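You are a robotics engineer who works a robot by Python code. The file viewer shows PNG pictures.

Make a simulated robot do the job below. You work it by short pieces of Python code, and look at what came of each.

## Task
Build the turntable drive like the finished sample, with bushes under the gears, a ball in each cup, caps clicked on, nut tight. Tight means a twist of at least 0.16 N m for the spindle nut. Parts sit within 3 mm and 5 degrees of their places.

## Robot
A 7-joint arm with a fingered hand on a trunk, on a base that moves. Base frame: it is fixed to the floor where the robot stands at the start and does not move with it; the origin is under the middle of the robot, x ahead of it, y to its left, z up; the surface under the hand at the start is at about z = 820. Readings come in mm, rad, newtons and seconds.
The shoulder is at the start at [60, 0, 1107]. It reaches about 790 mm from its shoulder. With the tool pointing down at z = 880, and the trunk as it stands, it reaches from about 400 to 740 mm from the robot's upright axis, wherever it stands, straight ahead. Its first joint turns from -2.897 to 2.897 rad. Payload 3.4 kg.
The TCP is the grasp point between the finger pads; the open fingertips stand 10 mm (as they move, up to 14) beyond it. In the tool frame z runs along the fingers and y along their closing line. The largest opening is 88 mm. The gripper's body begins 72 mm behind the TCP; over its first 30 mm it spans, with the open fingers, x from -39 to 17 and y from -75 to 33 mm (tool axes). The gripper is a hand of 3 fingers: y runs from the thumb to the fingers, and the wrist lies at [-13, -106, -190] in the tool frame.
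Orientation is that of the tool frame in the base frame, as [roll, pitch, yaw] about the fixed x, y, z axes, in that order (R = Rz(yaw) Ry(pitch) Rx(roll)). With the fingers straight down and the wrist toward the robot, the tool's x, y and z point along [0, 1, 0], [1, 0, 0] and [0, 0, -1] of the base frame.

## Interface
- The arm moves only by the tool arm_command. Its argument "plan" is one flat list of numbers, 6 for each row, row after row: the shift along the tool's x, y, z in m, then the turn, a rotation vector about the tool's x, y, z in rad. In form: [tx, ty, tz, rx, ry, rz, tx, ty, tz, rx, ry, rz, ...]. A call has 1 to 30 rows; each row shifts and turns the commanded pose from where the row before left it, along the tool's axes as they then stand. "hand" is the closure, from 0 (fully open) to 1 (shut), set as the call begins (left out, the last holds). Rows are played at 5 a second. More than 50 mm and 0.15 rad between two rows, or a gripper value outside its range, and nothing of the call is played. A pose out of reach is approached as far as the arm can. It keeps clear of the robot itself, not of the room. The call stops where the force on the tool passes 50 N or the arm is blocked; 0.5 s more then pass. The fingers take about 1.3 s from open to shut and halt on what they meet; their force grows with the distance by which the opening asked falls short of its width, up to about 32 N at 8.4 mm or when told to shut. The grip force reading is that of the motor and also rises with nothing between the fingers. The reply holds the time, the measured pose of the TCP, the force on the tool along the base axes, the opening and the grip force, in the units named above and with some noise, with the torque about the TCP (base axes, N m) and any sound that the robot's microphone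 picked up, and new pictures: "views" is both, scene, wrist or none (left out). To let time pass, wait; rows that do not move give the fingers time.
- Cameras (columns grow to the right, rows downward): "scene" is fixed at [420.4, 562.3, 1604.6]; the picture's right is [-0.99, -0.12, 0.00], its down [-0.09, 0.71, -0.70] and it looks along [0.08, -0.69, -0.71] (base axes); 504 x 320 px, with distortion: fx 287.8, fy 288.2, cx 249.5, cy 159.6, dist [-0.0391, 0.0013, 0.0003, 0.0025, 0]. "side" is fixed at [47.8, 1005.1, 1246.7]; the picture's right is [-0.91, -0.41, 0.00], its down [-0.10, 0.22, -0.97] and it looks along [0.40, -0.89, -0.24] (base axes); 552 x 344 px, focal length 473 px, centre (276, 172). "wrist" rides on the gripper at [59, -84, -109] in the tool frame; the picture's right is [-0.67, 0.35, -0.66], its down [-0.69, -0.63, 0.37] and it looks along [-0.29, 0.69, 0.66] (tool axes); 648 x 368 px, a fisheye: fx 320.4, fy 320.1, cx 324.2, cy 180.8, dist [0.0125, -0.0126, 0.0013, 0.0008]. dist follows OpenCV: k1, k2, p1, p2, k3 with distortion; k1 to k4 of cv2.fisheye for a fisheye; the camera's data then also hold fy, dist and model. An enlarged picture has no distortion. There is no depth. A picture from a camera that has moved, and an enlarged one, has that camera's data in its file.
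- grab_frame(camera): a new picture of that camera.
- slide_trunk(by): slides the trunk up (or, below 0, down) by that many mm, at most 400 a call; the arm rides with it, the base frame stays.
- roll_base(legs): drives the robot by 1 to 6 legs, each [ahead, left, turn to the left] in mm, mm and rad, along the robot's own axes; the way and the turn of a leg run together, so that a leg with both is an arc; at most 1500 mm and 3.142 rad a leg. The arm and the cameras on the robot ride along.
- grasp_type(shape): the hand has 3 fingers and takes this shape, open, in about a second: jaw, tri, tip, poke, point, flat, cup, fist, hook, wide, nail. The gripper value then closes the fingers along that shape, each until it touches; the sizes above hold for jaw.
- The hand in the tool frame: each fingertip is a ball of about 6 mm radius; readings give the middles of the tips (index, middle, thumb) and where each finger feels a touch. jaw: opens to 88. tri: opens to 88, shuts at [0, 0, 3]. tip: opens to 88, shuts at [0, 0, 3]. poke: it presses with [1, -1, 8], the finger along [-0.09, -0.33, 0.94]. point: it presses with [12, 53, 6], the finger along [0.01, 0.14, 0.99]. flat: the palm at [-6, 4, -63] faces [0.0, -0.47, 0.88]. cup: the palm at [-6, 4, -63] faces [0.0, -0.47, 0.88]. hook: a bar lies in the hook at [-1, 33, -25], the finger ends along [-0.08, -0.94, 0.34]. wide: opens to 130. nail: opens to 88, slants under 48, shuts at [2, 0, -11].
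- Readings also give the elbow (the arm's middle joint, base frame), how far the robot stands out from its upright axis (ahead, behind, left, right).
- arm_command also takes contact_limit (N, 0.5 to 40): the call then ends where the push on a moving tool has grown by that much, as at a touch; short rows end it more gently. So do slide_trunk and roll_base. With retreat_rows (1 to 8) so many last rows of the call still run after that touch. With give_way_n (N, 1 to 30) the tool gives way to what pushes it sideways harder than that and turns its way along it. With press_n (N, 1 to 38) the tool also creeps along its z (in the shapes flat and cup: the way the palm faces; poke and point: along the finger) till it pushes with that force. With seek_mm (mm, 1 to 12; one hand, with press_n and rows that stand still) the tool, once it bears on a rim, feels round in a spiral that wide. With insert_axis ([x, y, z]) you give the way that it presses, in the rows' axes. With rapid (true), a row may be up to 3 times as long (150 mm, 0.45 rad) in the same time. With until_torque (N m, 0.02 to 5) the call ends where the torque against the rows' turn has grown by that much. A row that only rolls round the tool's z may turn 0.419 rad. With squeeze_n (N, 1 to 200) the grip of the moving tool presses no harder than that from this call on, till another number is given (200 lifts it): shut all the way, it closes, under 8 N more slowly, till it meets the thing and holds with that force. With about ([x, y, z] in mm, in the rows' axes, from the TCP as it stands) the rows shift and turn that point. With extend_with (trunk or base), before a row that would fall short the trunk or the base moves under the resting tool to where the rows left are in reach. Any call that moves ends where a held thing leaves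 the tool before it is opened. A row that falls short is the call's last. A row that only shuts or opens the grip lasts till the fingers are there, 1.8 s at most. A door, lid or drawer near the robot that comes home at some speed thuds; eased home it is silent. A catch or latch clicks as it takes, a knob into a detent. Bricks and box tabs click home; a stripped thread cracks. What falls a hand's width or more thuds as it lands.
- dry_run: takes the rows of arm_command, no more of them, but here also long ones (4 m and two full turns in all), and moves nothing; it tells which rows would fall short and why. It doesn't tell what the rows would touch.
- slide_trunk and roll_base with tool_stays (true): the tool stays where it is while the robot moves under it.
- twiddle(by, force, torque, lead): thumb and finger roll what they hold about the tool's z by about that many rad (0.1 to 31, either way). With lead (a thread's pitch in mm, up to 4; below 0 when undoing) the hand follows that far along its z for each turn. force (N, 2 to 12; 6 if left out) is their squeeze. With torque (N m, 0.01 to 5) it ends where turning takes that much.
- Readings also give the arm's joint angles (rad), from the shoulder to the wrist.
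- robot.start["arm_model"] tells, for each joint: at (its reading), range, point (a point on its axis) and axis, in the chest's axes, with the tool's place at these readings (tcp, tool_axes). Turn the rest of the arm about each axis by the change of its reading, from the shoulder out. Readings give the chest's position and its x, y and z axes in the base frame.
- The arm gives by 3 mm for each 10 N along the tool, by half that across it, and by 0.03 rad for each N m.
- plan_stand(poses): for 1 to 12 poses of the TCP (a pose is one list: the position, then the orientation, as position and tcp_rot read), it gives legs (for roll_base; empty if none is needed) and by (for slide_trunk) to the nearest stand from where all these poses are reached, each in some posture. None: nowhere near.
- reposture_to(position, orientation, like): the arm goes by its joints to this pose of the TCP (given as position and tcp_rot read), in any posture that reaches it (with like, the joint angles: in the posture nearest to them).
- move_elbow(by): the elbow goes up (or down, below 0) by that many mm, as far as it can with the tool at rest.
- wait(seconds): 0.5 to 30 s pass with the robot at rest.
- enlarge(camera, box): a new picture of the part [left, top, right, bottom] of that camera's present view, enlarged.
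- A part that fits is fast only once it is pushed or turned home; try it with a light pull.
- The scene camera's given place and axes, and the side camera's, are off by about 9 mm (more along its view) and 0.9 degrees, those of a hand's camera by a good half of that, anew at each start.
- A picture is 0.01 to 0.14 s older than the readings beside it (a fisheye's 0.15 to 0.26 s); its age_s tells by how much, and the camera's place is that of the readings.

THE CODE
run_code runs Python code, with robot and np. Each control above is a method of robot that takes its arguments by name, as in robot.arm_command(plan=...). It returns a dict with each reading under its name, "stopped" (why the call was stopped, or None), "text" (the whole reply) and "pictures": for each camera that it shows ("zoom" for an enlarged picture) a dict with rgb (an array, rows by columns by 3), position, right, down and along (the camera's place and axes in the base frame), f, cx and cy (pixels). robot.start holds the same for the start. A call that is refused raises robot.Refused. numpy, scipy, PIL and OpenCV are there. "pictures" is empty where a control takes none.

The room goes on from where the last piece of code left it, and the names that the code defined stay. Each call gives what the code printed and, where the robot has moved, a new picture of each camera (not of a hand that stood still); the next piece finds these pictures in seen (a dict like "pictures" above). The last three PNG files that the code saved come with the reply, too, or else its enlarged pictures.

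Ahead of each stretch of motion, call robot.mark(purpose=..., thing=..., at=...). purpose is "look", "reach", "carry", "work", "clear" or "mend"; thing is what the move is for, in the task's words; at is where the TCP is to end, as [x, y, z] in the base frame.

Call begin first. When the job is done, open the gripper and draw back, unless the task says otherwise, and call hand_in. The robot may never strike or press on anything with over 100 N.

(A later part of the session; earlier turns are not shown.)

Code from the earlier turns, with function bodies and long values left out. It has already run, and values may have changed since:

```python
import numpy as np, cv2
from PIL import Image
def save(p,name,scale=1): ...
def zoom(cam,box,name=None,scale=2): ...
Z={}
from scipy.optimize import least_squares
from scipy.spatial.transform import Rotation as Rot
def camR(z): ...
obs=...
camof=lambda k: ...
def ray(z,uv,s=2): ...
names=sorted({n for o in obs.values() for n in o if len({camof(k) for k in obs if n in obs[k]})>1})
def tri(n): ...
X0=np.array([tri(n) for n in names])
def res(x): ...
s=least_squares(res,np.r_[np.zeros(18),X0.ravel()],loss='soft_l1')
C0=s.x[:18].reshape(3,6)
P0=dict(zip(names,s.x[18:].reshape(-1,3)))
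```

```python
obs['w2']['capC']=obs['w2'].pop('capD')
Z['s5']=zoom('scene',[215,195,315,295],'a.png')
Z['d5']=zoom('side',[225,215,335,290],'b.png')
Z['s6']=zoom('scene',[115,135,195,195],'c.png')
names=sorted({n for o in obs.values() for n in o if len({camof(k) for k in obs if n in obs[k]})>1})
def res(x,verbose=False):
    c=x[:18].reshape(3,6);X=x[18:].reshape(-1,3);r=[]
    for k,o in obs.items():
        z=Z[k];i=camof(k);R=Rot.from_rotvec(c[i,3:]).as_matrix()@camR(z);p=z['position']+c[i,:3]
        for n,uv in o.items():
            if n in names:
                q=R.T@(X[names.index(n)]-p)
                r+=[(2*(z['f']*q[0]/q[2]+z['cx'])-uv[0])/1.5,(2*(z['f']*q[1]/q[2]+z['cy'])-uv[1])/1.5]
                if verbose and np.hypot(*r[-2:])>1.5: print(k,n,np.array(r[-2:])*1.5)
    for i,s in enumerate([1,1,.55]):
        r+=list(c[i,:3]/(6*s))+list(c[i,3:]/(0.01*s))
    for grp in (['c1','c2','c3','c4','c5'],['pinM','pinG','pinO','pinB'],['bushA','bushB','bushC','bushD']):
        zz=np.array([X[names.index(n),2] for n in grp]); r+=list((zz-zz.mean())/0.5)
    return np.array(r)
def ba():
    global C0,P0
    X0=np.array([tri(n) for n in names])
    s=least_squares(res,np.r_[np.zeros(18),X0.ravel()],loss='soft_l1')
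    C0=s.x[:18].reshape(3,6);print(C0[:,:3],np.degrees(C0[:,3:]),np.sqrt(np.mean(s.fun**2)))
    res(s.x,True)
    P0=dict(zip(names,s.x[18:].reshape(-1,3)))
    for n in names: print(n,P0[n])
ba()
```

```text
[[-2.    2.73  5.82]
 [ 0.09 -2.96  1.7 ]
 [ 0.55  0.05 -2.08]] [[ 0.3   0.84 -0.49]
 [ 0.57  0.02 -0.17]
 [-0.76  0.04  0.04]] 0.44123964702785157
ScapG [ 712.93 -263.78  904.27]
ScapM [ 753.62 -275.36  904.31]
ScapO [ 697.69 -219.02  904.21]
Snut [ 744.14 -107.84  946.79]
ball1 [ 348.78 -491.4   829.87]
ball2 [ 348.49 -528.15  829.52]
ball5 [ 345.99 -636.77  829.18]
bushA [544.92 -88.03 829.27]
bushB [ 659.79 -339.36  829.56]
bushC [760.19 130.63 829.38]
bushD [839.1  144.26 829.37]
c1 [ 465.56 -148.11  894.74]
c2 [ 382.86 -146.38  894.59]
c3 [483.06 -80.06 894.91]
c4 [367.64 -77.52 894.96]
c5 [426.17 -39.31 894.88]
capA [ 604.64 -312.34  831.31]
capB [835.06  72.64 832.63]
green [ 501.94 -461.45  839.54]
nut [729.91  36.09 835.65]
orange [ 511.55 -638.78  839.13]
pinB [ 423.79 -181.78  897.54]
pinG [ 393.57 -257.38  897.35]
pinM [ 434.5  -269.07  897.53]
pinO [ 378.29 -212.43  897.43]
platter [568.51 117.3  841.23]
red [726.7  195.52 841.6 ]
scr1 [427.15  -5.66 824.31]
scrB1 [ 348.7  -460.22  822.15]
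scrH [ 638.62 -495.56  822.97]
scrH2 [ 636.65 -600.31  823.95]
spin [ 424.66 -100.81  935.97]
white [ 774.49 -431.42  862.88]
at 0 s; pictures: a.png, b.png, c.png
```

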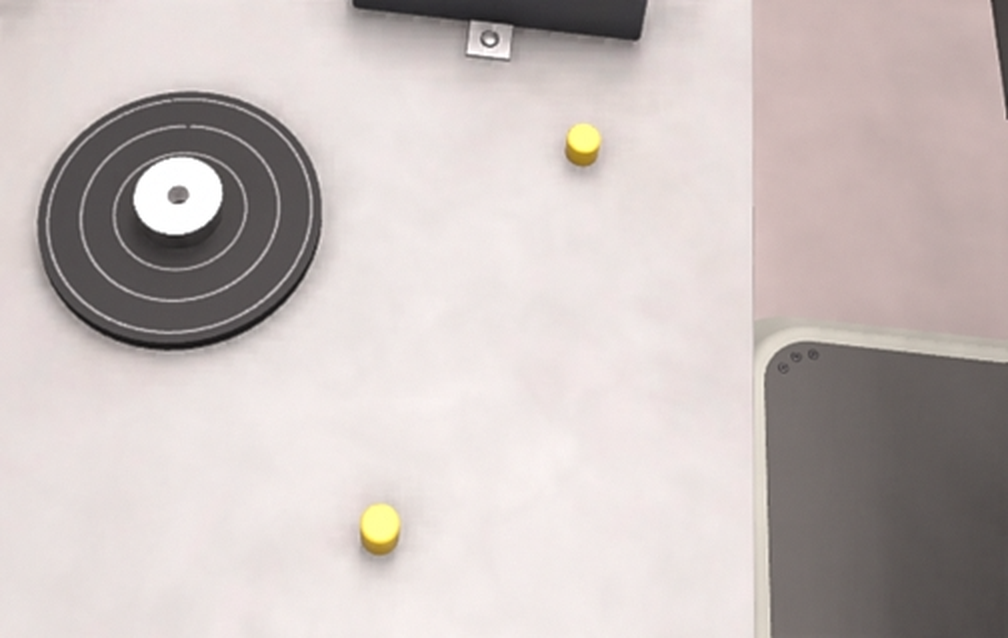

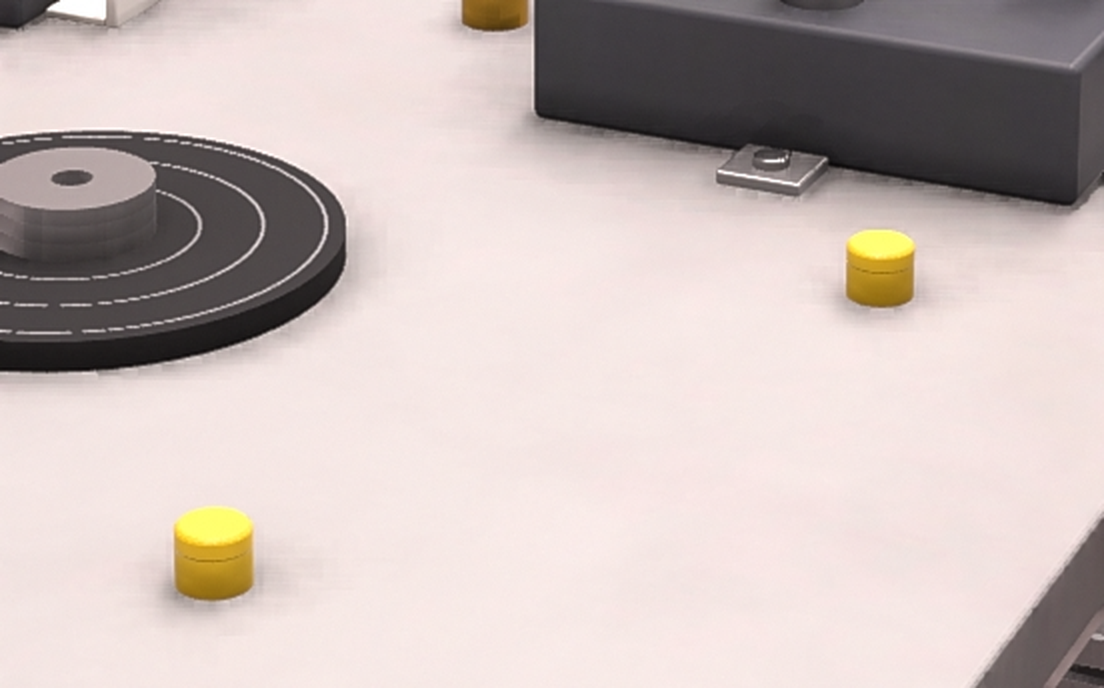

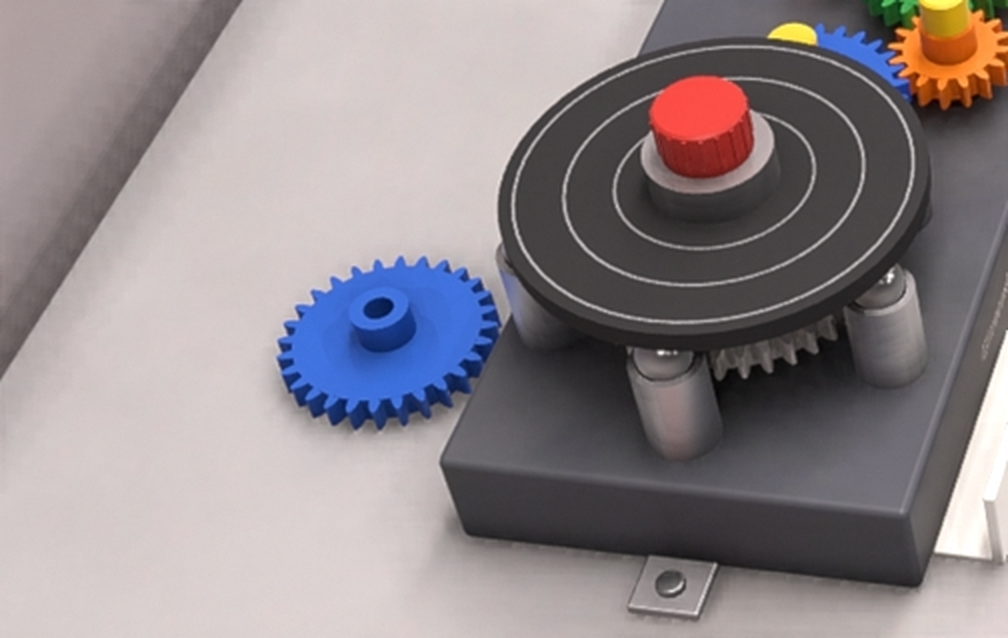

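```python
obs['s5']=dict(capC=(583,138),capD=(380,522),platter=(178,195),scr1=(489,37))
obs['d5']=dict(capC=(881,244),capD=(214,525),platter=(71,178),scr1=(771,157))
obs['s6']=dict(blue=(379,308),Snut=(699,108),scr2=(670,582))
Z['d6']=zoom('side',[155,165,247,222],'a.png')
Z['d7']=zoom('side',[320,130,552,344],'b.png')
Z['s7']=zoom('scene',[280,130,504,320],'c.png')
down=[np.pi,0,np.pi/2]
for n,p in dict(blue=[885,-110,840],bushD=[839,144,830],bushC=[760,130,830],white=[774,-431,855],orange=[511,-639,835],ball5=[346,-637,830],c4=[368,-77,905],pinG=[393,-257,870]).items():
    r=robot.plan_stand(poses=[p+down]); print(n,r['text'])
```

```text
blue legs: [[300.0, -75.0, 0.0]]
by: -300.0
bushD legs: [[300.0, 0.0, 0.0]]
by: -300.0
bushC legs: [[150.0, 75.0, 0.0]]
by: 0.0
white legs: [[300.0, -225.0, 0.0]]
by: -300.0
orange legs: [[75.0, -300.0, 0.0]]
by: 0.0
ball5 legs: [[75.0, -225.0, 0.0]]
by: 0.0
c4 legs: []
by: -100.0
pinG legs: []
by: 0.0
at 0 s; pictures: scene, wrist, side, a.png, b.png, c.png
```

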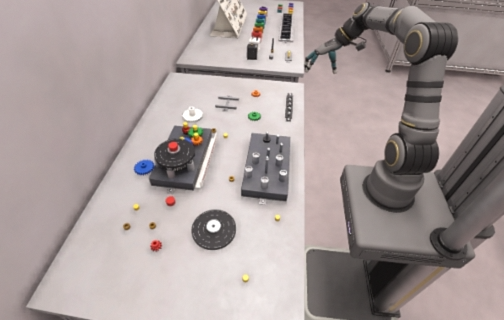

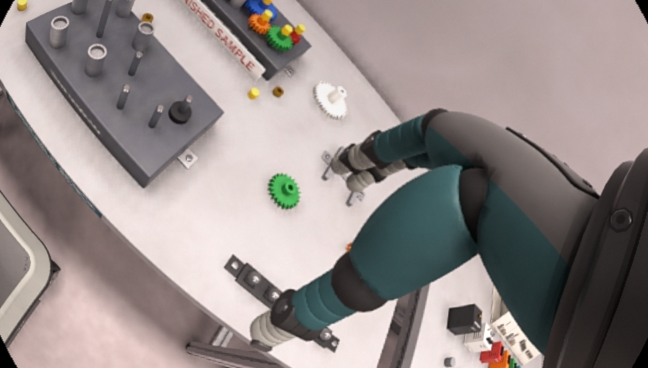

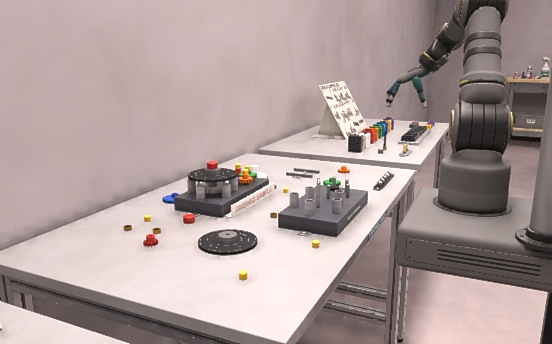

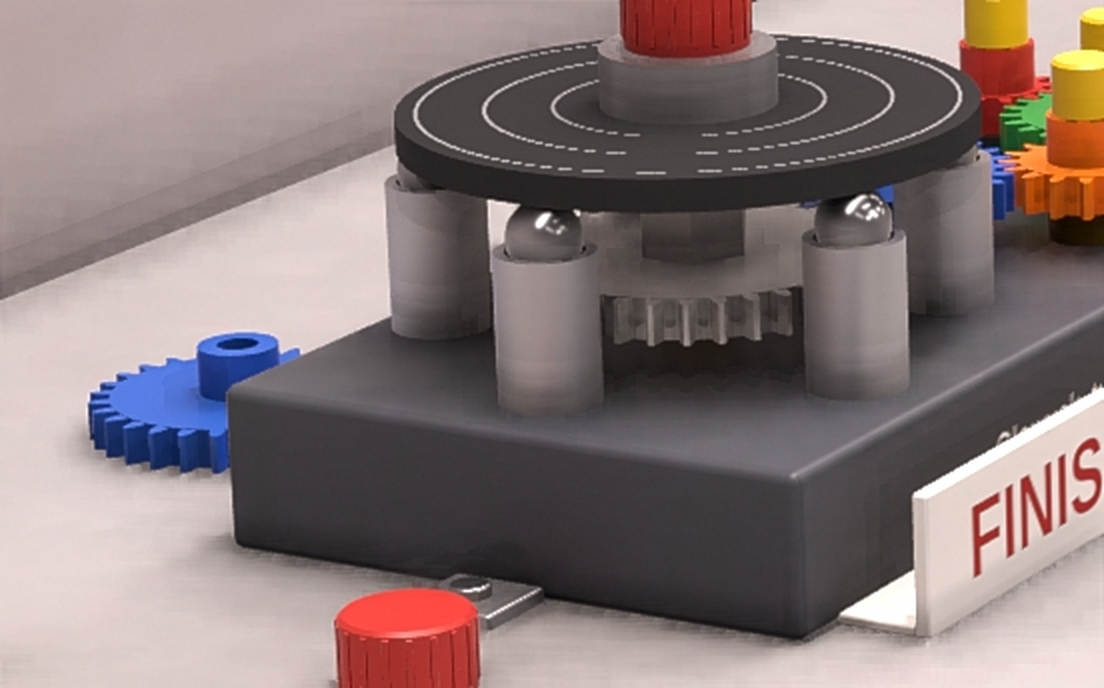

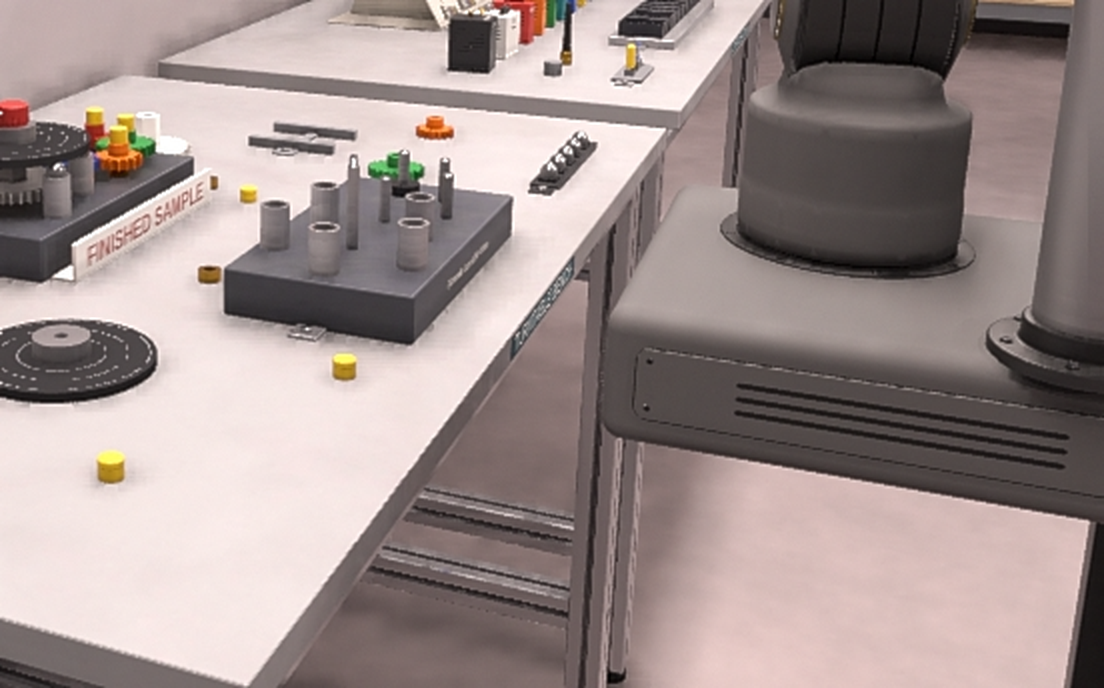

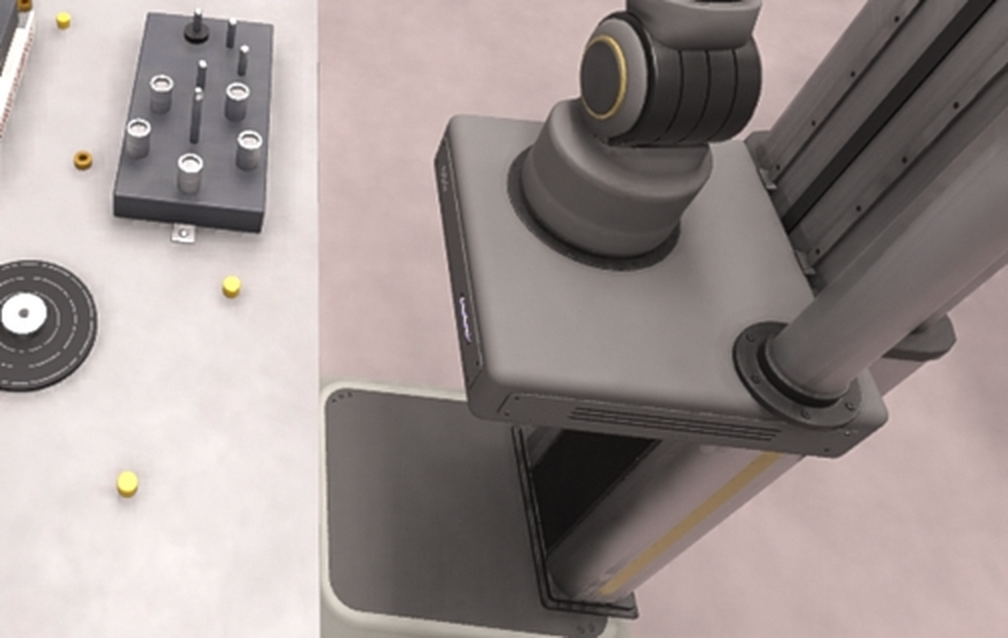

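```python
obs['d6']=dict(blue=(238,343),scr2=(470,585),nut=(407,612))
obs['d7']=dict(plb=(614,432),plt=(614,315),tabFR=(665,130))
obs['s7']=dict(plb=(478,412),plt=(484,372))
obs['s4']['tabFR']=(996,50)
names=sorted({n for o in obs.values() for n in o if len({camof(k) for k in obs if n in obs[k]})>1})
ba()
def onz(k,uv,zh):
    z=Z[k];i=camof(k);d=Rot.from_rotvec(C0[i,3:]).as_matrix()@ray(z,uv);p=z['position']+C0[i,:3]
    return p+d*(zh-p[2])/d[2]
print('table edge',onz('d7',(248,686),820),onz('s7',(320,300),820),onz('s7',(320,600),820))
print('base front top',[onz('s7',(322,400),h) for h in (150,200,250,300)],[onz('s7',(330,600),h) for h in (150,200,250,300)])
print('platform far corner',onz('s7',(452,118),P0['plt'][2]),onz('d7',(683,190),P0['plt'][2]))
print('leg',onz('d7',(616,680),0))
for uv in [(383,64),(691,94),(298,512),(669,551)]: print([onz('s2',uv,h) for h in (856,860)])
for uv in [(505,198),(1003,256),(123,477),(706,568)]: print([onz('d2',uv,h) for h in (856,860)])
```

```text
[[-1.79  2.    7.31]
 [-0.36 -2.74  2.33]
 [ 0.64  0.18 -2.64]] [[ 0.37  0.85 -0.49]
 [ 0.58  0.03 -0.15]
 [-0.74 -0.02  0.02]] 0.5685217560731136
w2 nut [ 0.68 -2.7 ]
s7 plt [ 8.63 -0.97]
ScapG [ 713.02 -263.84  904.5 ]
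ScapM [ 753.72 -275.4   904.54]
ScapO [ 697.78 -219.1   904.45]
Snut [ 744.25 -108.    947.03]
ball1 [ 348.79 -490.89  830.33]
ball2 [ 348.5  -527.56  829.98]
ball5 [ 345.98 -635.95  829.59]
blue [ 875.09 -103.14  841.42]
bushA [545.01 -88.22 829.5 ]
bushB [ 659.82 -339.3   829.77]
bushC [760.47 130.46 829.57]
bushD [839.43 144.13 829.56]
c1 [ 465.58 -148.3   894.98]
c2 [ 382.88 -146.64  894.85]
c3 [483.11 -80.32 895.13]
c4 [367.7  -77.9  895.19]
c5 [426.23 -39.67 895.1 ]
capA [ 604.65 -312.29  831.57]
capB [835.44  72.38 832.69]
capC [374.97  55.35 831.95]
capD [453.44 257.78 832.23]
green [ 501.86 -461.15  839.86]
nut [730.24  36.06 836.59]
orange [ 511.43 -638.01  839.55]
pinB [ 423.79 -181.96  897.82]
pinG [ 393.55 -257.43  897.66]
pinM [ 434.47 -269.1   897.82]
pinO [ 378.29 -212.58  897.74]
platter [568.64 117.08 841.21]
plb [167.94 182.21 870.71]
plt [173.65 181.19 939.84]
red [727.04 195.26 841.67]
scr1 [427.19  -5.8  824.56]
scr2 [746.5  -11.28 825.57]
scrB1 [ 348.74 -459.79  822.62]
scrH [ 638.58 -495.3   823.23]
scrH2 [ 636.63 -600.01  824.09]
spin [ 424.67 -101.13  936.21]
tabFR [ 274.33 -780.62  816.04]
white [ 774.58 -431.35  863.11]
table edge [293.56 421.32 820.  ] [287.56  55.83 820.  ] [293.34 327.   820.  ]
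base front top [array([ 177.49, -181.52,  150.  ]), array([ 185.74, -156.02,  200.  ]), array([ 193.98, -130.51,  250.  ]), array([ 202.23, -105.  ,  300.  ])] [array([173.03, 124.56, 150.  ]), array([181.43, 139.6 , 200.  ]), array([189.83, 154.64, 250.  ]), array([198.23, 169.68, 300.  ])]
platform far corner [173.07 -91.53 939.84] [171.84 -92.14 939.84]
leg [ 304.57 -907.47    0.  ]
[array([ 496.45, -307.82,  856.  ]), array([ 496.04, -303.21,  860.  ])]
[array([ 342.29, -304.79,  856.  ]), array([ 342.7 , -300.19,  860.  ])]
[array([501.45, -21.06, 856.  ]), array([501.01, -17.96, 860.  ])]
[array([347.53, -19.66, 856.  ]), array([347.9 , -16.57, 860.  ])]
[array([ 499.61, -308.  ,  856.  ]), array([ 495.01, -294.66,  860.  ])]
[array([ 343.97, -307.16,  856.  ]), array([ 340.95, -293.83,  860.  ])]
[array([502.63, -23.33, 856.  ]), array([498.  , -12.89, 860.  ])]
[array([347.15, -19.06, 856.  ]), array([344.1 ,  -8.66, 860.  ])]
at 0 s; pictures: none, as the robot has not moved
```

```python
AM=robot.start['arm_model']; q0=np.array(AM['at']); AP=np.array(AM['point']); AX=np.array(AM['axis']); AX/=np.linalg.norm(AX,axis=1)[:,None]; QR=np.array(AM['range'])
def orth(R):
    U,_,Vt=np.linalg.svd(R); return U@Vt
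T0p=np.array(AM['tcp']); T0R=orth(np.array(AM['tool_axes']).T)
def fk(q,pts=False):
    R=np.eye(3);t=np.zeros(3);P=[]
    for i in range(7):
        P.append(R@AP[i]+t)
        Ri=Rot.from_rotvec(AX[i]*(q[i]-q0[i])).as_matrix()
        t=R@(AP[i]-Ri@AP[i])+t; R=R@Ri
    return (R@T0p+t,R@T0R,P) if pts else (R@T0p+t,R@T0R)
def Rdown(a):
    # a: heading (rad) of tool y (thumb->fingers) in the base frame
    return Rot.from_euler('xyz',[np.pi,0,np.pi/2+a]).as_matrix()
def RofR(r): return Rot.from_euler('xyz',r['tcp_rot']).as_matrix()
def rows_between(p0,R0,p1,R1):
    return list(R0.T@(np.array(p1)-p0)/1000)+list(Rot.from_matrix(R0.T@R1).as_rotvec())
S=robot.start
def dry(poses,st=None):
    st=st or S
    p,R=np.array(st['position']),RofR(st);plan=[]
    for p1,R1 in poses:
        plan+=rows_between(p,R,p1,R1);p,R=np.array(p1,float),R1
    return robot.dry_run(plan=[float(v) for v in plan])
for r_ in (640,660,670,680,690):
    print(r_,dry([([500,-150,980],Rdown(0)),([60+r_,0,830],Rdown(0))])['text'])
for r_ in (340,300,260,220):
  for a in (0,.8,1.57,-.8,-1.57):
    th=-0.8
    print(r_,a,dry([([400,-350,980],Rdown(th+a/2)),([60+r_*np.cos(th),r_*np.sin(th),870],Rdown(th+a))])['text'].replace('\n',' | '))
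```

```text
640 every row is in reach
fingertips at the last pose, as now bent (base frame): [[750.0, 5.0, 828.0], [751.0, -9.0, 827.0], [651.0, 0.0, 829.0]]
660 every row is in reach
fingertips at the last pose, as now bent (base frame): [[770.0, 5.0, 828.0], [771.0, -9.0, 827.0], [671.0, 0.0, 829.0]]
670 every row is in reach
fingertips at the last pose, as now bent (base frame): [[780.0, 5.0, 828.0], [781.0, -9.0, 827.0], [681.0, 0.0, 829.0]]
680 would fall short: row 2 (row 2: the arm is stretched; short by 9.0 mm and 0.0 rad; the last pose is in reach with the trunk moved by -50.0 mm; with extend_with the robot looks for a place from which the rows are in reach)
fingertips at the last pose, as now bent (base frame): [[790.0, 5.0, 828.0], [791.0, -9.0, 827.0], [691.0, 0.0, 829.0]]
690 would fall short: row 2 (row 2: the arm is stretched; short by 21.0 mm and 0.0 rad; no clear posture reaches the last pose from here; it does with the base 100.0 mm ahead and 0.0 to the left; it does with the tool turned by [0.0, -0.524, 0.0] rad about the base axes; with extend_with the robot looks for a place from which the rows are in reach)
fingertips at the last pose, as now bent (base frame): [[800.0, 5.0, 828.0], [801.0, -9.0, 827.0], [701.0, 0.0, 829.0]]
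340 0 every row is in reach | fingertips at the last pose, as now bent (base frame): [[336.0, -275.0, 868.0], [326.0, -286.0, 867.0], [263.0, -208.0, 869.0]]
340 0.8 every row is in reach | fingertips at the last pose, as now bent (base frame): [[347.0, -239.0, 868.0], [348.0, -253.0, 867.0], [248.0, -244.0, 869.0]]
340 1.57 every row is in reach | fingertips at the last pose, as now bent (base frame): [[330.0, -206.0, 868.0], [340.0, -215.0, 867.0], [262.0, -278.0, 869.0]]
340 -0.8 every row is in reach | fingertips at the last pose, as now bent (base frame): [[302.0, -293.0, 868.0], [288.0, -293.0, 867.0], [300.0, -194.0, 869.0]]
340 -1.57 every row is in reach | fingertips at the last pose, as now bent (base frame): [[266.0, -281.0, 868.0], [256.0, -272.0, 867.0], [334.0, -209.0, 869.0]]
300 0 would fall short: row 2 (row 2: joint 4 at its end (1 is at the shoulder); short by 43.0 mm and 0.0 rad; the last pose is in reach with the trunk moved by -200.0 mm; with extend_with the robot looks for a place from which the rows are in reach) | fingertips at the last pose, as now bent (base frame): [[308.0, -247.0, 868.0], [299.0, -257.0, 867.0], [235.0, -179.0, 869.0]]
300 0.8 every row is in reach | fingertips at the last pose, as now bent (base frame): [[319.0, -210.0, 868.0], [320.0, -224.0, 867.0], [220.0, -215.0, 869.0]]
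300 1.57 every row is in reach | fingertips at the last pose, as now bent (base frame): [[302.0, -177.0, 868.0], [312.0, -187.0, 867.0], [234.0, -250.0, 869.0]]
300 -0.8 every row is in reach | fingertips at the last pose, as now bent (base frame): [[274.0, -264.0, 868.0], [260.0, -265.0, 867.0], [272.0, -165.0, 869.0]]
300 -1.57 every row is in reach | fingertips at the last pose, as now bent (base frame): [[239.0, -253.0, 868.0], [228.0, -243.0, 867.0], [306.0, -180.0, 869.0]]
260 0 would fall short: row 2 (row 2: joint 4 at its end (1 is at the shoulder); short by 86.0 mm and 0.0 rad; the last pose is in reach with the trunk moved by -250.0 mm; with extend_with the robot looks for a place from which the rows are in reach) | fingertips at the last pose, as now bent (base frame): [[280.0, -218.0, 868.0], [271.0, -228.0, 867.0], [208.0, -150.0, 869.0]]
260 0.8 would fall short: row 2 (row 2: joint 4 at its end (1 is at the shoulder); short by 26.0 mm and 0.035 rad; the last pose is in reach with the trunk moved by -150.0 mm; with extend_with the robot looks for a place from which the rows are in reach) | fingertips at the last pose, as now bent (base frame): [[291.0, -181.0, 868.0], [292.0, -195.0, 867.0], [192.0, -186.0, 869.0]]
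260 1.57 every row is in reach | fingertips at the last pose, as now bent (base frame): [[274.0, -149.0, 868.0], [285.0, -158.0, 867.0], [207.0, -221.0, 869.0]]
260 -0.8 would fall short: row 2 (row 2: joint 4 at its end (1 is at the shoulder); short by 58.0 mm and 0.087 rad; the last pose is in reach with the trunk moved by -200.0 mm; with extend_with the robot looks for a place from which the rows are in reach) | fingertips at the last pose, as now bent (base frame): [[246.0, -235.0, 868.0], [232.0, -236.0, 867.0], [244.0, -136.0, 869.0]]
260 -1.57 every row is in reach | fingertips at the last pose, as now bent (base frame): [[211.0, -224.0, 868.0], [200.0, -215.0, 867.0], [278.0, -151.0, 869.0]]
220 0 would fall short: row 2 (row 2: joint 4 at its end (1 is at the shoulder); short by 128.0 mm and 0.0 rad; the last pose is in reach with the trunk moved by -250.0 mm; with extend_with the robot looks for a place from which the rows are in reach) | fingertips at the last pose, as now bent (base frame): [[252.0, -189.0, 868.0], [243.0, -200.0, 867.0], [180.0, -122.0, 869.0]]
220 0.8 would fall short: row 2 (row 2: joint 4 at its end (1 is at the shoulder); short by 79.0 mm and 0.105 rad; the last pose is in reach with the trunk moved by -200.0 mm; with extend_with the robot looks for a place from which the rows are in reach) | fingertips at the last pose, as now bent (base frame): [[264.0, -153.0, 868.0], [265.0, -167.0, 867.0], [165.0, -158.0, 869.0]]
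220 1.57 every row is in reach | fingertips at the last pose, as now bent (base frame): [[246.0, -120.0, 868.0], [257.0, -129.0, 867.0], [179.0, -192.0, 869.0]]
220 -0.8 would fall short: row 2 (row 2: joint 4 at its end (1 is at the shoulder); short by 105.0 mm and 0.157 rad; the last pose is in reach with the trunk moved by -250.0 mm; with extend_with the robot looks for a place from which the rows are in reach) | fingertips at the last pose, as now bent (base frame): [[218.0, -207.0, 868.0], [204.0, -207.0, 867.0], [216.0, -108.0, 869.0]]
220 -1.57 every row is in reach | fingertips at the last pose, as now bent (base frame): [[183.0, -195.0, 869.0], [172.0, -186.0, 868.0], [250.0, -123.0, 869.0]]
at 0 s; pictures: scene, wrist, side
```

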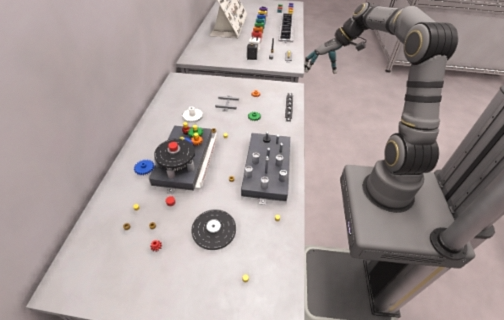

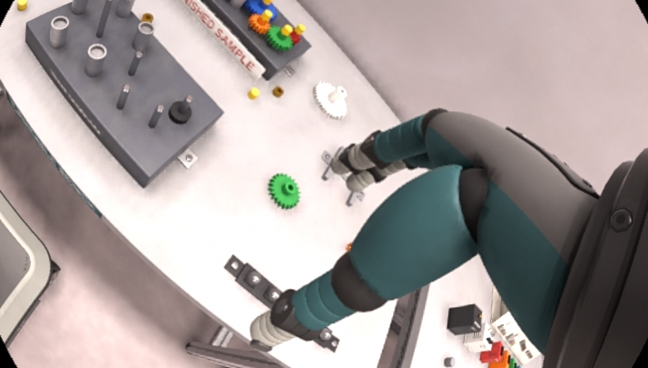

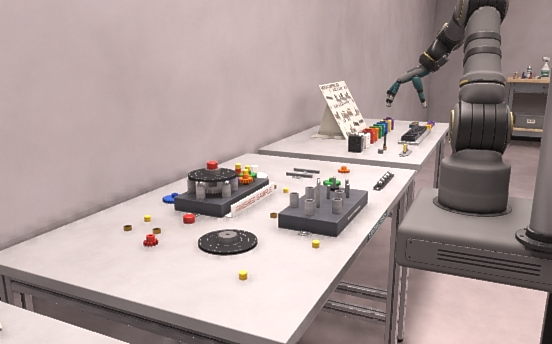

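```python
LOG=[]
def upd(r,show=True):
    global S
    S=r; LOG.append({k:v for k,v in r.items() if k!='pictures'})
    if show:
        R=RofR(r); tilt=np.degrees(np.array([R[0,2],R[1,2]]))
        extra=[l for l in r['text'].split('\n') if l.split(':')[0] not in ('t','position','tcp_rot','wrist_force','torque','finger_gap','grip_force','shape','fingertips','joint angles','elbow','trunk travel left (down, up)','robot x, y, heading','stands out','chest position','chest axes')]
        print(f"t={r['t']} p={r['position']} a={np.arctan2(R[1,1],R[0,1]):.3f} tilt={tilt} F={r['wrist_force']} T={r['torque']} gap={r['finger_gap']} gf={r['grip_force']} tips={r['fingertips']} trunk={r['trunk travel left (down, up)']}",'|',' ; '.join(extra))
    return r
def pos(): return np.array(S['position'],float)
def head():
    R=RofR(S); return np.arctan2(R[1,1],R[0,1])
def path_rows(wps,R1,vmax=45.,acc=14.,blend=25.,rot_span=(0,1),p0=None,R0=None,wmax=0.14,vend=None):
    """flowing rows through waypoints (base frame), corners rounded; orientation slerped on the way"""
    p0=pos() if p0 is None else np.array(p0,float); R0=RofR(S) if R0 is None else R0
    P=[p0]+[np.array(w,float) for w in wps]
    pts=[P[0]]
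    for i in range(1,len(P)-1):
        a,b,c=P[i-1],P[i],P[i+1]; l1=np.linalg.norm(b-a); l2=np.linalg.norm(c-b)
        bl=blend[i-1] if np.ndim(blend) else blend
        d=min(bl,l1*(1 if i==1 else .5),l2*(1 if i==len(P)-2 else .5))
        s,e=b+(a-b)*d/max(l1,1e-9),b+(c-b)*d/max(l2,1e-9)
        for t in np.linspace(0,1,12): pts.append((1-t)**2*s+2*t*(1-t)*b+t*t*e)
    pts.append(P[-1]); pts=np.array(pts)
    sl=np.r_[0,np.cumsum(np.linalg.norm(np.diff(pts,axis=0),axis=1))]; L=sl[-1]
    rv=Rot.from_matrix(R0.T@R1).as_rotvec(); ang=np.linalg.norm(rv)
    for n in range(1,200):
        k=np.arange(n); v=np.minimum(np.minimum(acc*(k+.7),(vend or acc)*(n-k-.3)),vmax)
        if v.sum()<L: continue
        u=np.r_[0,np.cumsum(v)]/v.sum()
        w=np.clip((u-rot_span[0])/(rot_span[1]-rot_span[0]),0,1)
        if (np.diff(w)*ang).max()<=wmax: break
    poses=[(np.array([np.interp(ui*L,sl,pts[:,j]) for j in range(3)]),R0@Rot.from_rotvec(rv*wi).as_matrix()) for ui,wi in zip(u,w)]
    return [rows_between(*poses[i],*poses[i+1]) for i in range(n)]
def play(rows,show=True,**kw):
    for i in range(0,len(rows),30):
        r=upd(robot.arm_command(plan=[float(v) for row in rows[i:i+30] for v in row],**kw),show)
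        if r['stopped']: print('STOPPED',r['stopped']); break
    return r
def go(wps,a=None,check=True,pk={},**kw):
    R1=Rdown(head() if a is None else a) if np.ndim(a)<2 else a
    rows=path_rows(wps,R1,**pk)
    if check:
        t=robot.dry_run(plan=[float(v) for row in rows[:30] for v in row])['text']
        if not t.startswith('every row'): raise RuntimeError(t)
    return play(rows,**kw)
robot.mark(purpose='reach',thing='bush',at=[545,-88,830])
r=upd(robot.roll_base(legs=[[-20,-230,0]]))
print(r['text'])
```

```text
t=2.0 p=[242.9, -632.0, 1100.6] a=0.000 tilt=[0.09 0.  ] F=[0.3, -0.1, -0.1] T=[-0.01, 0.0, 0.03] gap=87.5 gf=0.1 tips=[[4.3, 49.1, 2.0], [-8.9, 50.3, 2.7], [-0.3, -49.1, 1.1]] trunk=[-580.0, 10.0] | 
t: 2.0
position: [242.9, -632.0, 1100.6]
tcp_rot: [3.14, 0.0, 1.571]
wrist_force: [0.3, -0.1, -0.1]
torque: [-0.01, 0.0, 0.03]
finger_gap: 87.5
grip_force: 0.1
shape: jaw
fingertips: [[4.3, 49.1, 2.0], [-8.9, 50.3, 2.7], [-0.3, -49.1, 1.1]]
joint angles: [1.426, 0.332, 0.11, 1.513, 0.639, 1.199, -1.534]
elbow: [61.7, -345.4, 1341.0]
trunk travel left (down, up): [-580.0, 10.0]
robot x, y, heading: [-19.6, -233.2, 0.004]
stands out: [327.0, 248.0, 270.0, 451.0]
chest position: [-20.7, -231.4, 1105.3]
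chest axes: [[1.0, -0.0001, 0.0007], [0.0001, 1.0, 0.0004], [-0.0007, -0.0004, 1.0]]
at 2 s; pictures: scene, wrist, side
```

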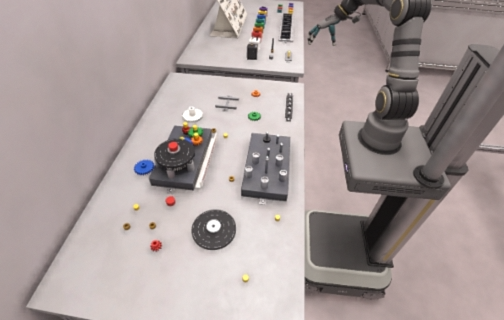

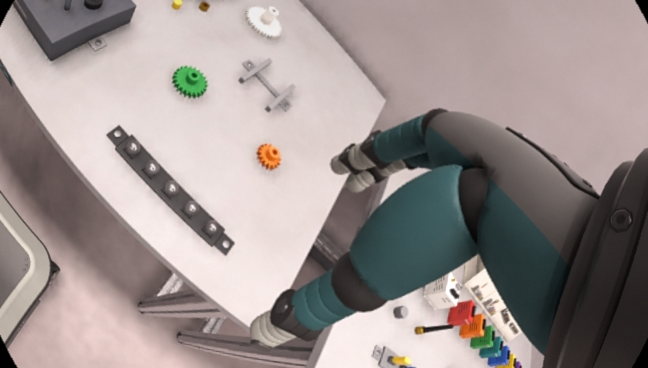

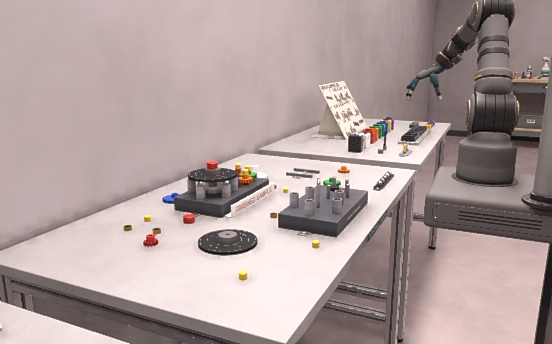

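```python
from scipy.ndimage import map_coordinates, gaussian_filter
CAMI={'scene':0,'side':1,'wrist':2}
# camera corrections, in the camera's own frame: [dp(3), rotvec(3)]
CC={}
for c,i in CAMI.items():
    R=camR(robot.start['pictures'][c]); CC[c]=np.r_[R.T@C0[i,:3],R.T@C0[i,3:]]
def cpose(z,cc=None):
    cc=CC[z['cam']] if cc is None else cc
    R=z['R']; return z['position']+R@cc[:3],R@Rot.from_rotvec(cc[3:]).as_matrix()
def proj(z,X,cc=None):
    p,R=cpose(z,cc); q=(np.atleast_2d(X)-p)@R
    return np.c_[z['f']*q[:,0]/q[:,2]+z['cx'],z['f']*q[:,1]/q[:,2]+z['cy']]
def unproj(z,uv,h):
    p,R=cpose(z); d=R@np.array([(uv[0]-z['cx'])/z['f'],(uv[1]-z['cy'])/z['f'],1]); return p+d*(h-p[2])/d[2]
def tag(z,cam):
    z['cam']=cam; z['R']=camR(z); z['tp']=pos(); z['tR']=RofR(S); z['t']=S['t']; return z
for k,z in Z.items(): tag(z,['scene','side','wrist'][camof(k)]); z['tp']=np.array(robot.start['position']); z['tR']=RofR(robot.start); z['t']=0
def rawproj(fr,X):
    p,R=cpose(fr); q=(np.atleast_2d(X)-p)@R
    if fr.get('model')=='fisheye':
        rr=np.hypot(q[:,0],q[:,1]); th=np.arctan2(rr,q[:,2]); k=fr['dist']
        td=th*(1+k[0]*th**2+k[1]*th**4+k[2]*th**6+k[3]*th**8); x,y=q[:,0]/rr*td,q[:,1]/rr*td
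    else:
        x,y=q[:,0]/q[:,2],q[:,1]/q[:,2]
        if 'dist' in fr:
            k=fr['dist']; r2=x*x+y*y; g=1+k[0]*r2+k[1]*r2**2
            x,y=x*g+2*k[2]*x*y+k[3]*(r2+2*x*x),y*g+k[2]*(r2+2*y*y)+2*k[3]*x*y
    return np.c_[fr['f']*x+fr['cx'],fr.get('fy',fr['f'])*y+fr['cy']]
FR={}
def frame(cam):
    if cam not in FR or FR[cam]['t']!=S['t']:
        r=robot.grab_frame(camera=cam); FR[cam]=tag(r['pictures'][cam],cam)
    return FR[cam]
def shot(cam,X,rad=20,minpx=None):
    fr=frame(cam); H,W=fr['rgb'].shape[:2]; X=np.array(X,float)
    uv=rawproj(fr,X)[0]
    if not(3<uv[0]<W-3 and 3<uv[1]<H-3): return None
    d=np.linalg.norm(X-fr['position']); h=max(fr['f']*rad/d,(minpx or {'wrist':40,'scene':26,'side':28}[cam]))
    w=h*(1 if cam=='wrist' else W/H)
    box=[max(0,uv[0]-w),max(0,uv[1]-h),min(W,uv[0]+w),min(H,uv[1]+h)]
    z=robot.enlarge(camera=cam,box=[int(round(b)) for b in box])['pictures']['zoom']
    return tag(z,cam)
def curves(model,X,campos,axis=None,n=72):
    """model: list of ('c',dz,r,part) circles and ('s',dz0,dz1,r) sides -> points and tangents"""
    X=np.array(X,float); e3=np.array([0,0,1.]) if axis is None else axis
    v=campos-X; e1=v-e3*(v@e3); dist=np.linalg.norm(e1); e1/=dist; e2=np.cross(e3,e1); P=[];T=[];I=[]
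    for i,m in enumerate(model):
        if m[0]=='c':
            lo,hi={'all':(-180,175),'near':(-80,80),'far':(100,260)}.get(m[3],m[3])
            t=np.radians(np.arange(lo,hi+1e-6,360/n))[:,None]
            P.append(X+e3*m[1]+m[2]*(np.cos(t)*e1+np.sin(t)*e2)); T.append(-np.sin(t)*e1+np.cos(t)*e2); I+=[i]*len(t)
        elif m[0]=='s':
            al=np.arccos(min(1,m[3]/dist))
            for sg in (1,-1):
                hh=np.linspace(m[1],m[2],10)[:,None]
                P.append(X+e3*hh+m[3]*(np.cos(al)*e1+sg*np.sin(al)*e2)); T.append(np.tile(e3,(10,1))); I+=[i]*10
        elif m[0]=='b':
            w=v/np.linalg.norm(v); u1=e2; u2=np.cross(w,u1); t=np.radians(np.arange(0,360,360/n))[:,None]
            P.append(X+m[1]*(np.cos(t)*u1+np.sin(t)*u2)); T.append(-np.sin(t)*u1+np.cos(t)*u2); I+=[i]*len(t)
    return np.vstack(P),np.vstack(T),np.array(I)
def grads(z,uv,nrm,w):
    if 'g' not in z: z['g']=gaussian_filter(np.sqrt(z['rgb'].astype(np.float32)),(.8,.8,0))
    s=np.arange(-w-.5,w+.51,.5); pts=uv[:,None,:]+nrm[:,None,:]*s[None,:,None]-.5
    V=np.stack([map_coordinates(z['g'][...,c],[pts[...,1],pts[...,0]],order=1,mode='nearest') for c in range(3)],-1)
    return s[1:-1],np.linalg.norm(V[:,2:]-V[:,:-2],axis=-1)
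def uvn(z,model,X,axis=None):
    P,T,I=curves(model,X,cpose(z)[0],axis); uv=proj(z,P); t=proj(z,P+.01*T)-uv; t/=np.linalg.norm(t,axis=1)[:,None]
    return uv,np.c_[t[:,1],-t[:,0]],I
def edges(z,uv,nrm,w,thr=.12):
    s,G=grads(z,uv,nrm,w); G2=G*np.exp(-.5*(s/(w*.9))**2); j=np.clip(G2.argmax(1),1,len(s)-2); k=np.arange(len(uv))
    a,b,c=G[k,j-1],G[k,j],G[k,j+1]; off=s[j]+.5*np.clip(.5*(a-c)/np.minimum(a-2*b+c,-1e-6),-1,1)
    H,W=z['rgb'].shape[:2]
    ok=(b>thr)&(b>=a)&(b>=c)&(uv[:,0]>w)&(uv[:,0]<W-w)&(uv[:,1]>w)&(uv[:,1]<H-w)
    return off,ok
def fit(z,model,X,search=4.,axis=None):
    """shift of the model in the plane z=const; returns the fitted point"""
    X=np.array(X,float); p,R=cpose(z); ppm=z['f']/((X-p)@R[:,2])
    uv,nrm,I=uvn(z,model,X,axis); w=search*ppm
    if search>0:
        s,G=grads(z,uv,nrm,w*1.45); G=np.minimum(G,.6)**.7; g=np.arange(-w,w+.01,max(.5,w/25)); dx,dy=[a.ravel() for a in np.meshgrid(g,g)]
        idx=np.clip(np.round((np.outer(dx,nrm[:,0])+np.outer(dy,nrm[:,1])-s[0])/.5).astype(int),0,len(s)-1)
        sc=G[np.arange(len(uv))[None,:],idx].mean(1); b=sc.argmax()
        X=unproj(z,proj(z,X)[0]+[dx[b],dy[b]],X[2])
    for wm in (.8,.5,.45):
        uv,nrm,I=uvn(z,model,X,axis); off,ok=edges(z,uv,nrm,max(2.,wm*ppm))
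        if ok.sum()<10: return X,dict(n=0,rms=9,pts=uv[:0],frac=0)
        f=least_squares(lambda d:nrm[ok]@d-off[ok],[0,0],loss='cauchy',f_scale=max(.3,.1*ppm))
        X=unproj(z,proj(z,X)[0]+f.x,X[2])
    return X,dict(n=ok.sum(),frac=ok.mean(),rms=np.median(abs(f.fun))/ppm,pts=(uv+nrm*off[:,None])[ok],I=I[ok],ok=ok)
def draw(z,items,size=430,crop=None):
    H,W=z['rgb'].shape[:2]
    if crop is not None:
        p,R=cpose(z); c=proj(z,crop[0])[0]; h=crop[1]*z['f']/((crop[0]-p)@R[:,2]); x0,y0,sc=c[0]-h,c[1]-h,size/(2*h)
    else: x0,y0,sc=0,0,size/max(H,W)
    im=cv2.warpAffine(z['rgb'],np.array([[sc,0,(.5-x0)*sc-.5],[0,sc,(.5-y0)*sc-.5]]),(size,size),flags=cv2.INTER_CUBIC)
    for it in items:
        uv=uvn(z,*it)[0] if isinstance(it,tuple) else proj(z,it)
        for u in uv: cv2.circle(im,tuple(np.round(((u-[x0,y0])*sc-.5)*16).astype(int).tolist()),14,(255,0,255),-1,cv2.LINE_AA,4)
    return im
def sheet(ims,name='a.png',cols=3):
    s=ims[0].shape; ims=ims+[np.zeros(s,np.uint8)]*(-len(ims)%cols)
    Image.fromarray(np.vstack([np.hstack(ims[i:i+cols]) for i in range(0,len(ims),cols)])).save(name)
MOD=dict(
 bush=[('c',0,9.6,'all'),('c',0,5.1,'all'),('c',-9.5,9.6,'near'),('s',-1,-8.5,9.6)],
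 pin=[('c',0,3.6,'all'),('c',-1.2,4.75,'near'),('s',-3,-25,4.75)],
 cup=[('c',0,11.9,'all'),('c',0,9.4,'all'),('s',-2,-25,11.9)],
 cap=[('c',-.5,8.2,'far'),('c',-13,8.3,'near'),('s',-2,-12,8.3)],
 hub=[('c',0,9.6,'all'),('c',0,5.1,'all')],
 ball=[('b',8.5)])
ims=[]
for n,m in [('bushA','bush'),('pinO','pin'),('c3','cup'),('capA','cap')]:
    for cam in ('scene','side'):
        z=shot(cam,P0[n]); X,inf=fit(z,MOD[m],P0[n],2); print(n,cam,X-P0[n],inf['n'],inf['rms']); ims.append(draw(z,[(MOD[m],X)],crop=(X,22)))
for n,m in [('orange','hub'),('green','hub'),('ball2','ball'),('bushB','bush')]:
    z=shot('wrist',P0[n]); X,inf=fit(z,MOD[m],P0[n],4); print(n,X-P0[n],inf['n'],inf['rms']); ims.append(draw(z,[(MOD[m],X)],crop=(X,22)))
sheet(ims,cols=4)
```

```text
bushA scene [-0.21  0.54 -0.  ] 150 0.2021716652125522
bushA side [-0.78  1.51  0.  ] 138 0.11847184192151726
pinO scene [-0.32 -0.25  0.  ] 88 0.0882951678322872
pinO side [ 0.57 -2.09  0.  ] 83 0.08968592400435521
c3 scene [-0.05  0.31  0.  ] 108 0.12226987278465955
c3 side [-0.21  0.35  0.  ] 99 0.07699360247738167
capA scene [ 0.56 -1.05  0.  ] 66 0.09433989403779047
capA side [ 1.92 -4.3   0.  ] 45 0.06086113047924268
orange [1.21 2.06 0.  ] 78 0.02464738901060405
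green [1.27 2.29 0.  ] 80 0.11642380760905177
ball2 [1.29 4.17 0.  ] 37 0.09488843466351934
bushB [ 2.31  0.33 -0.  ] 97 0.09155521292164022
at 2 s; pictures: a.png
```

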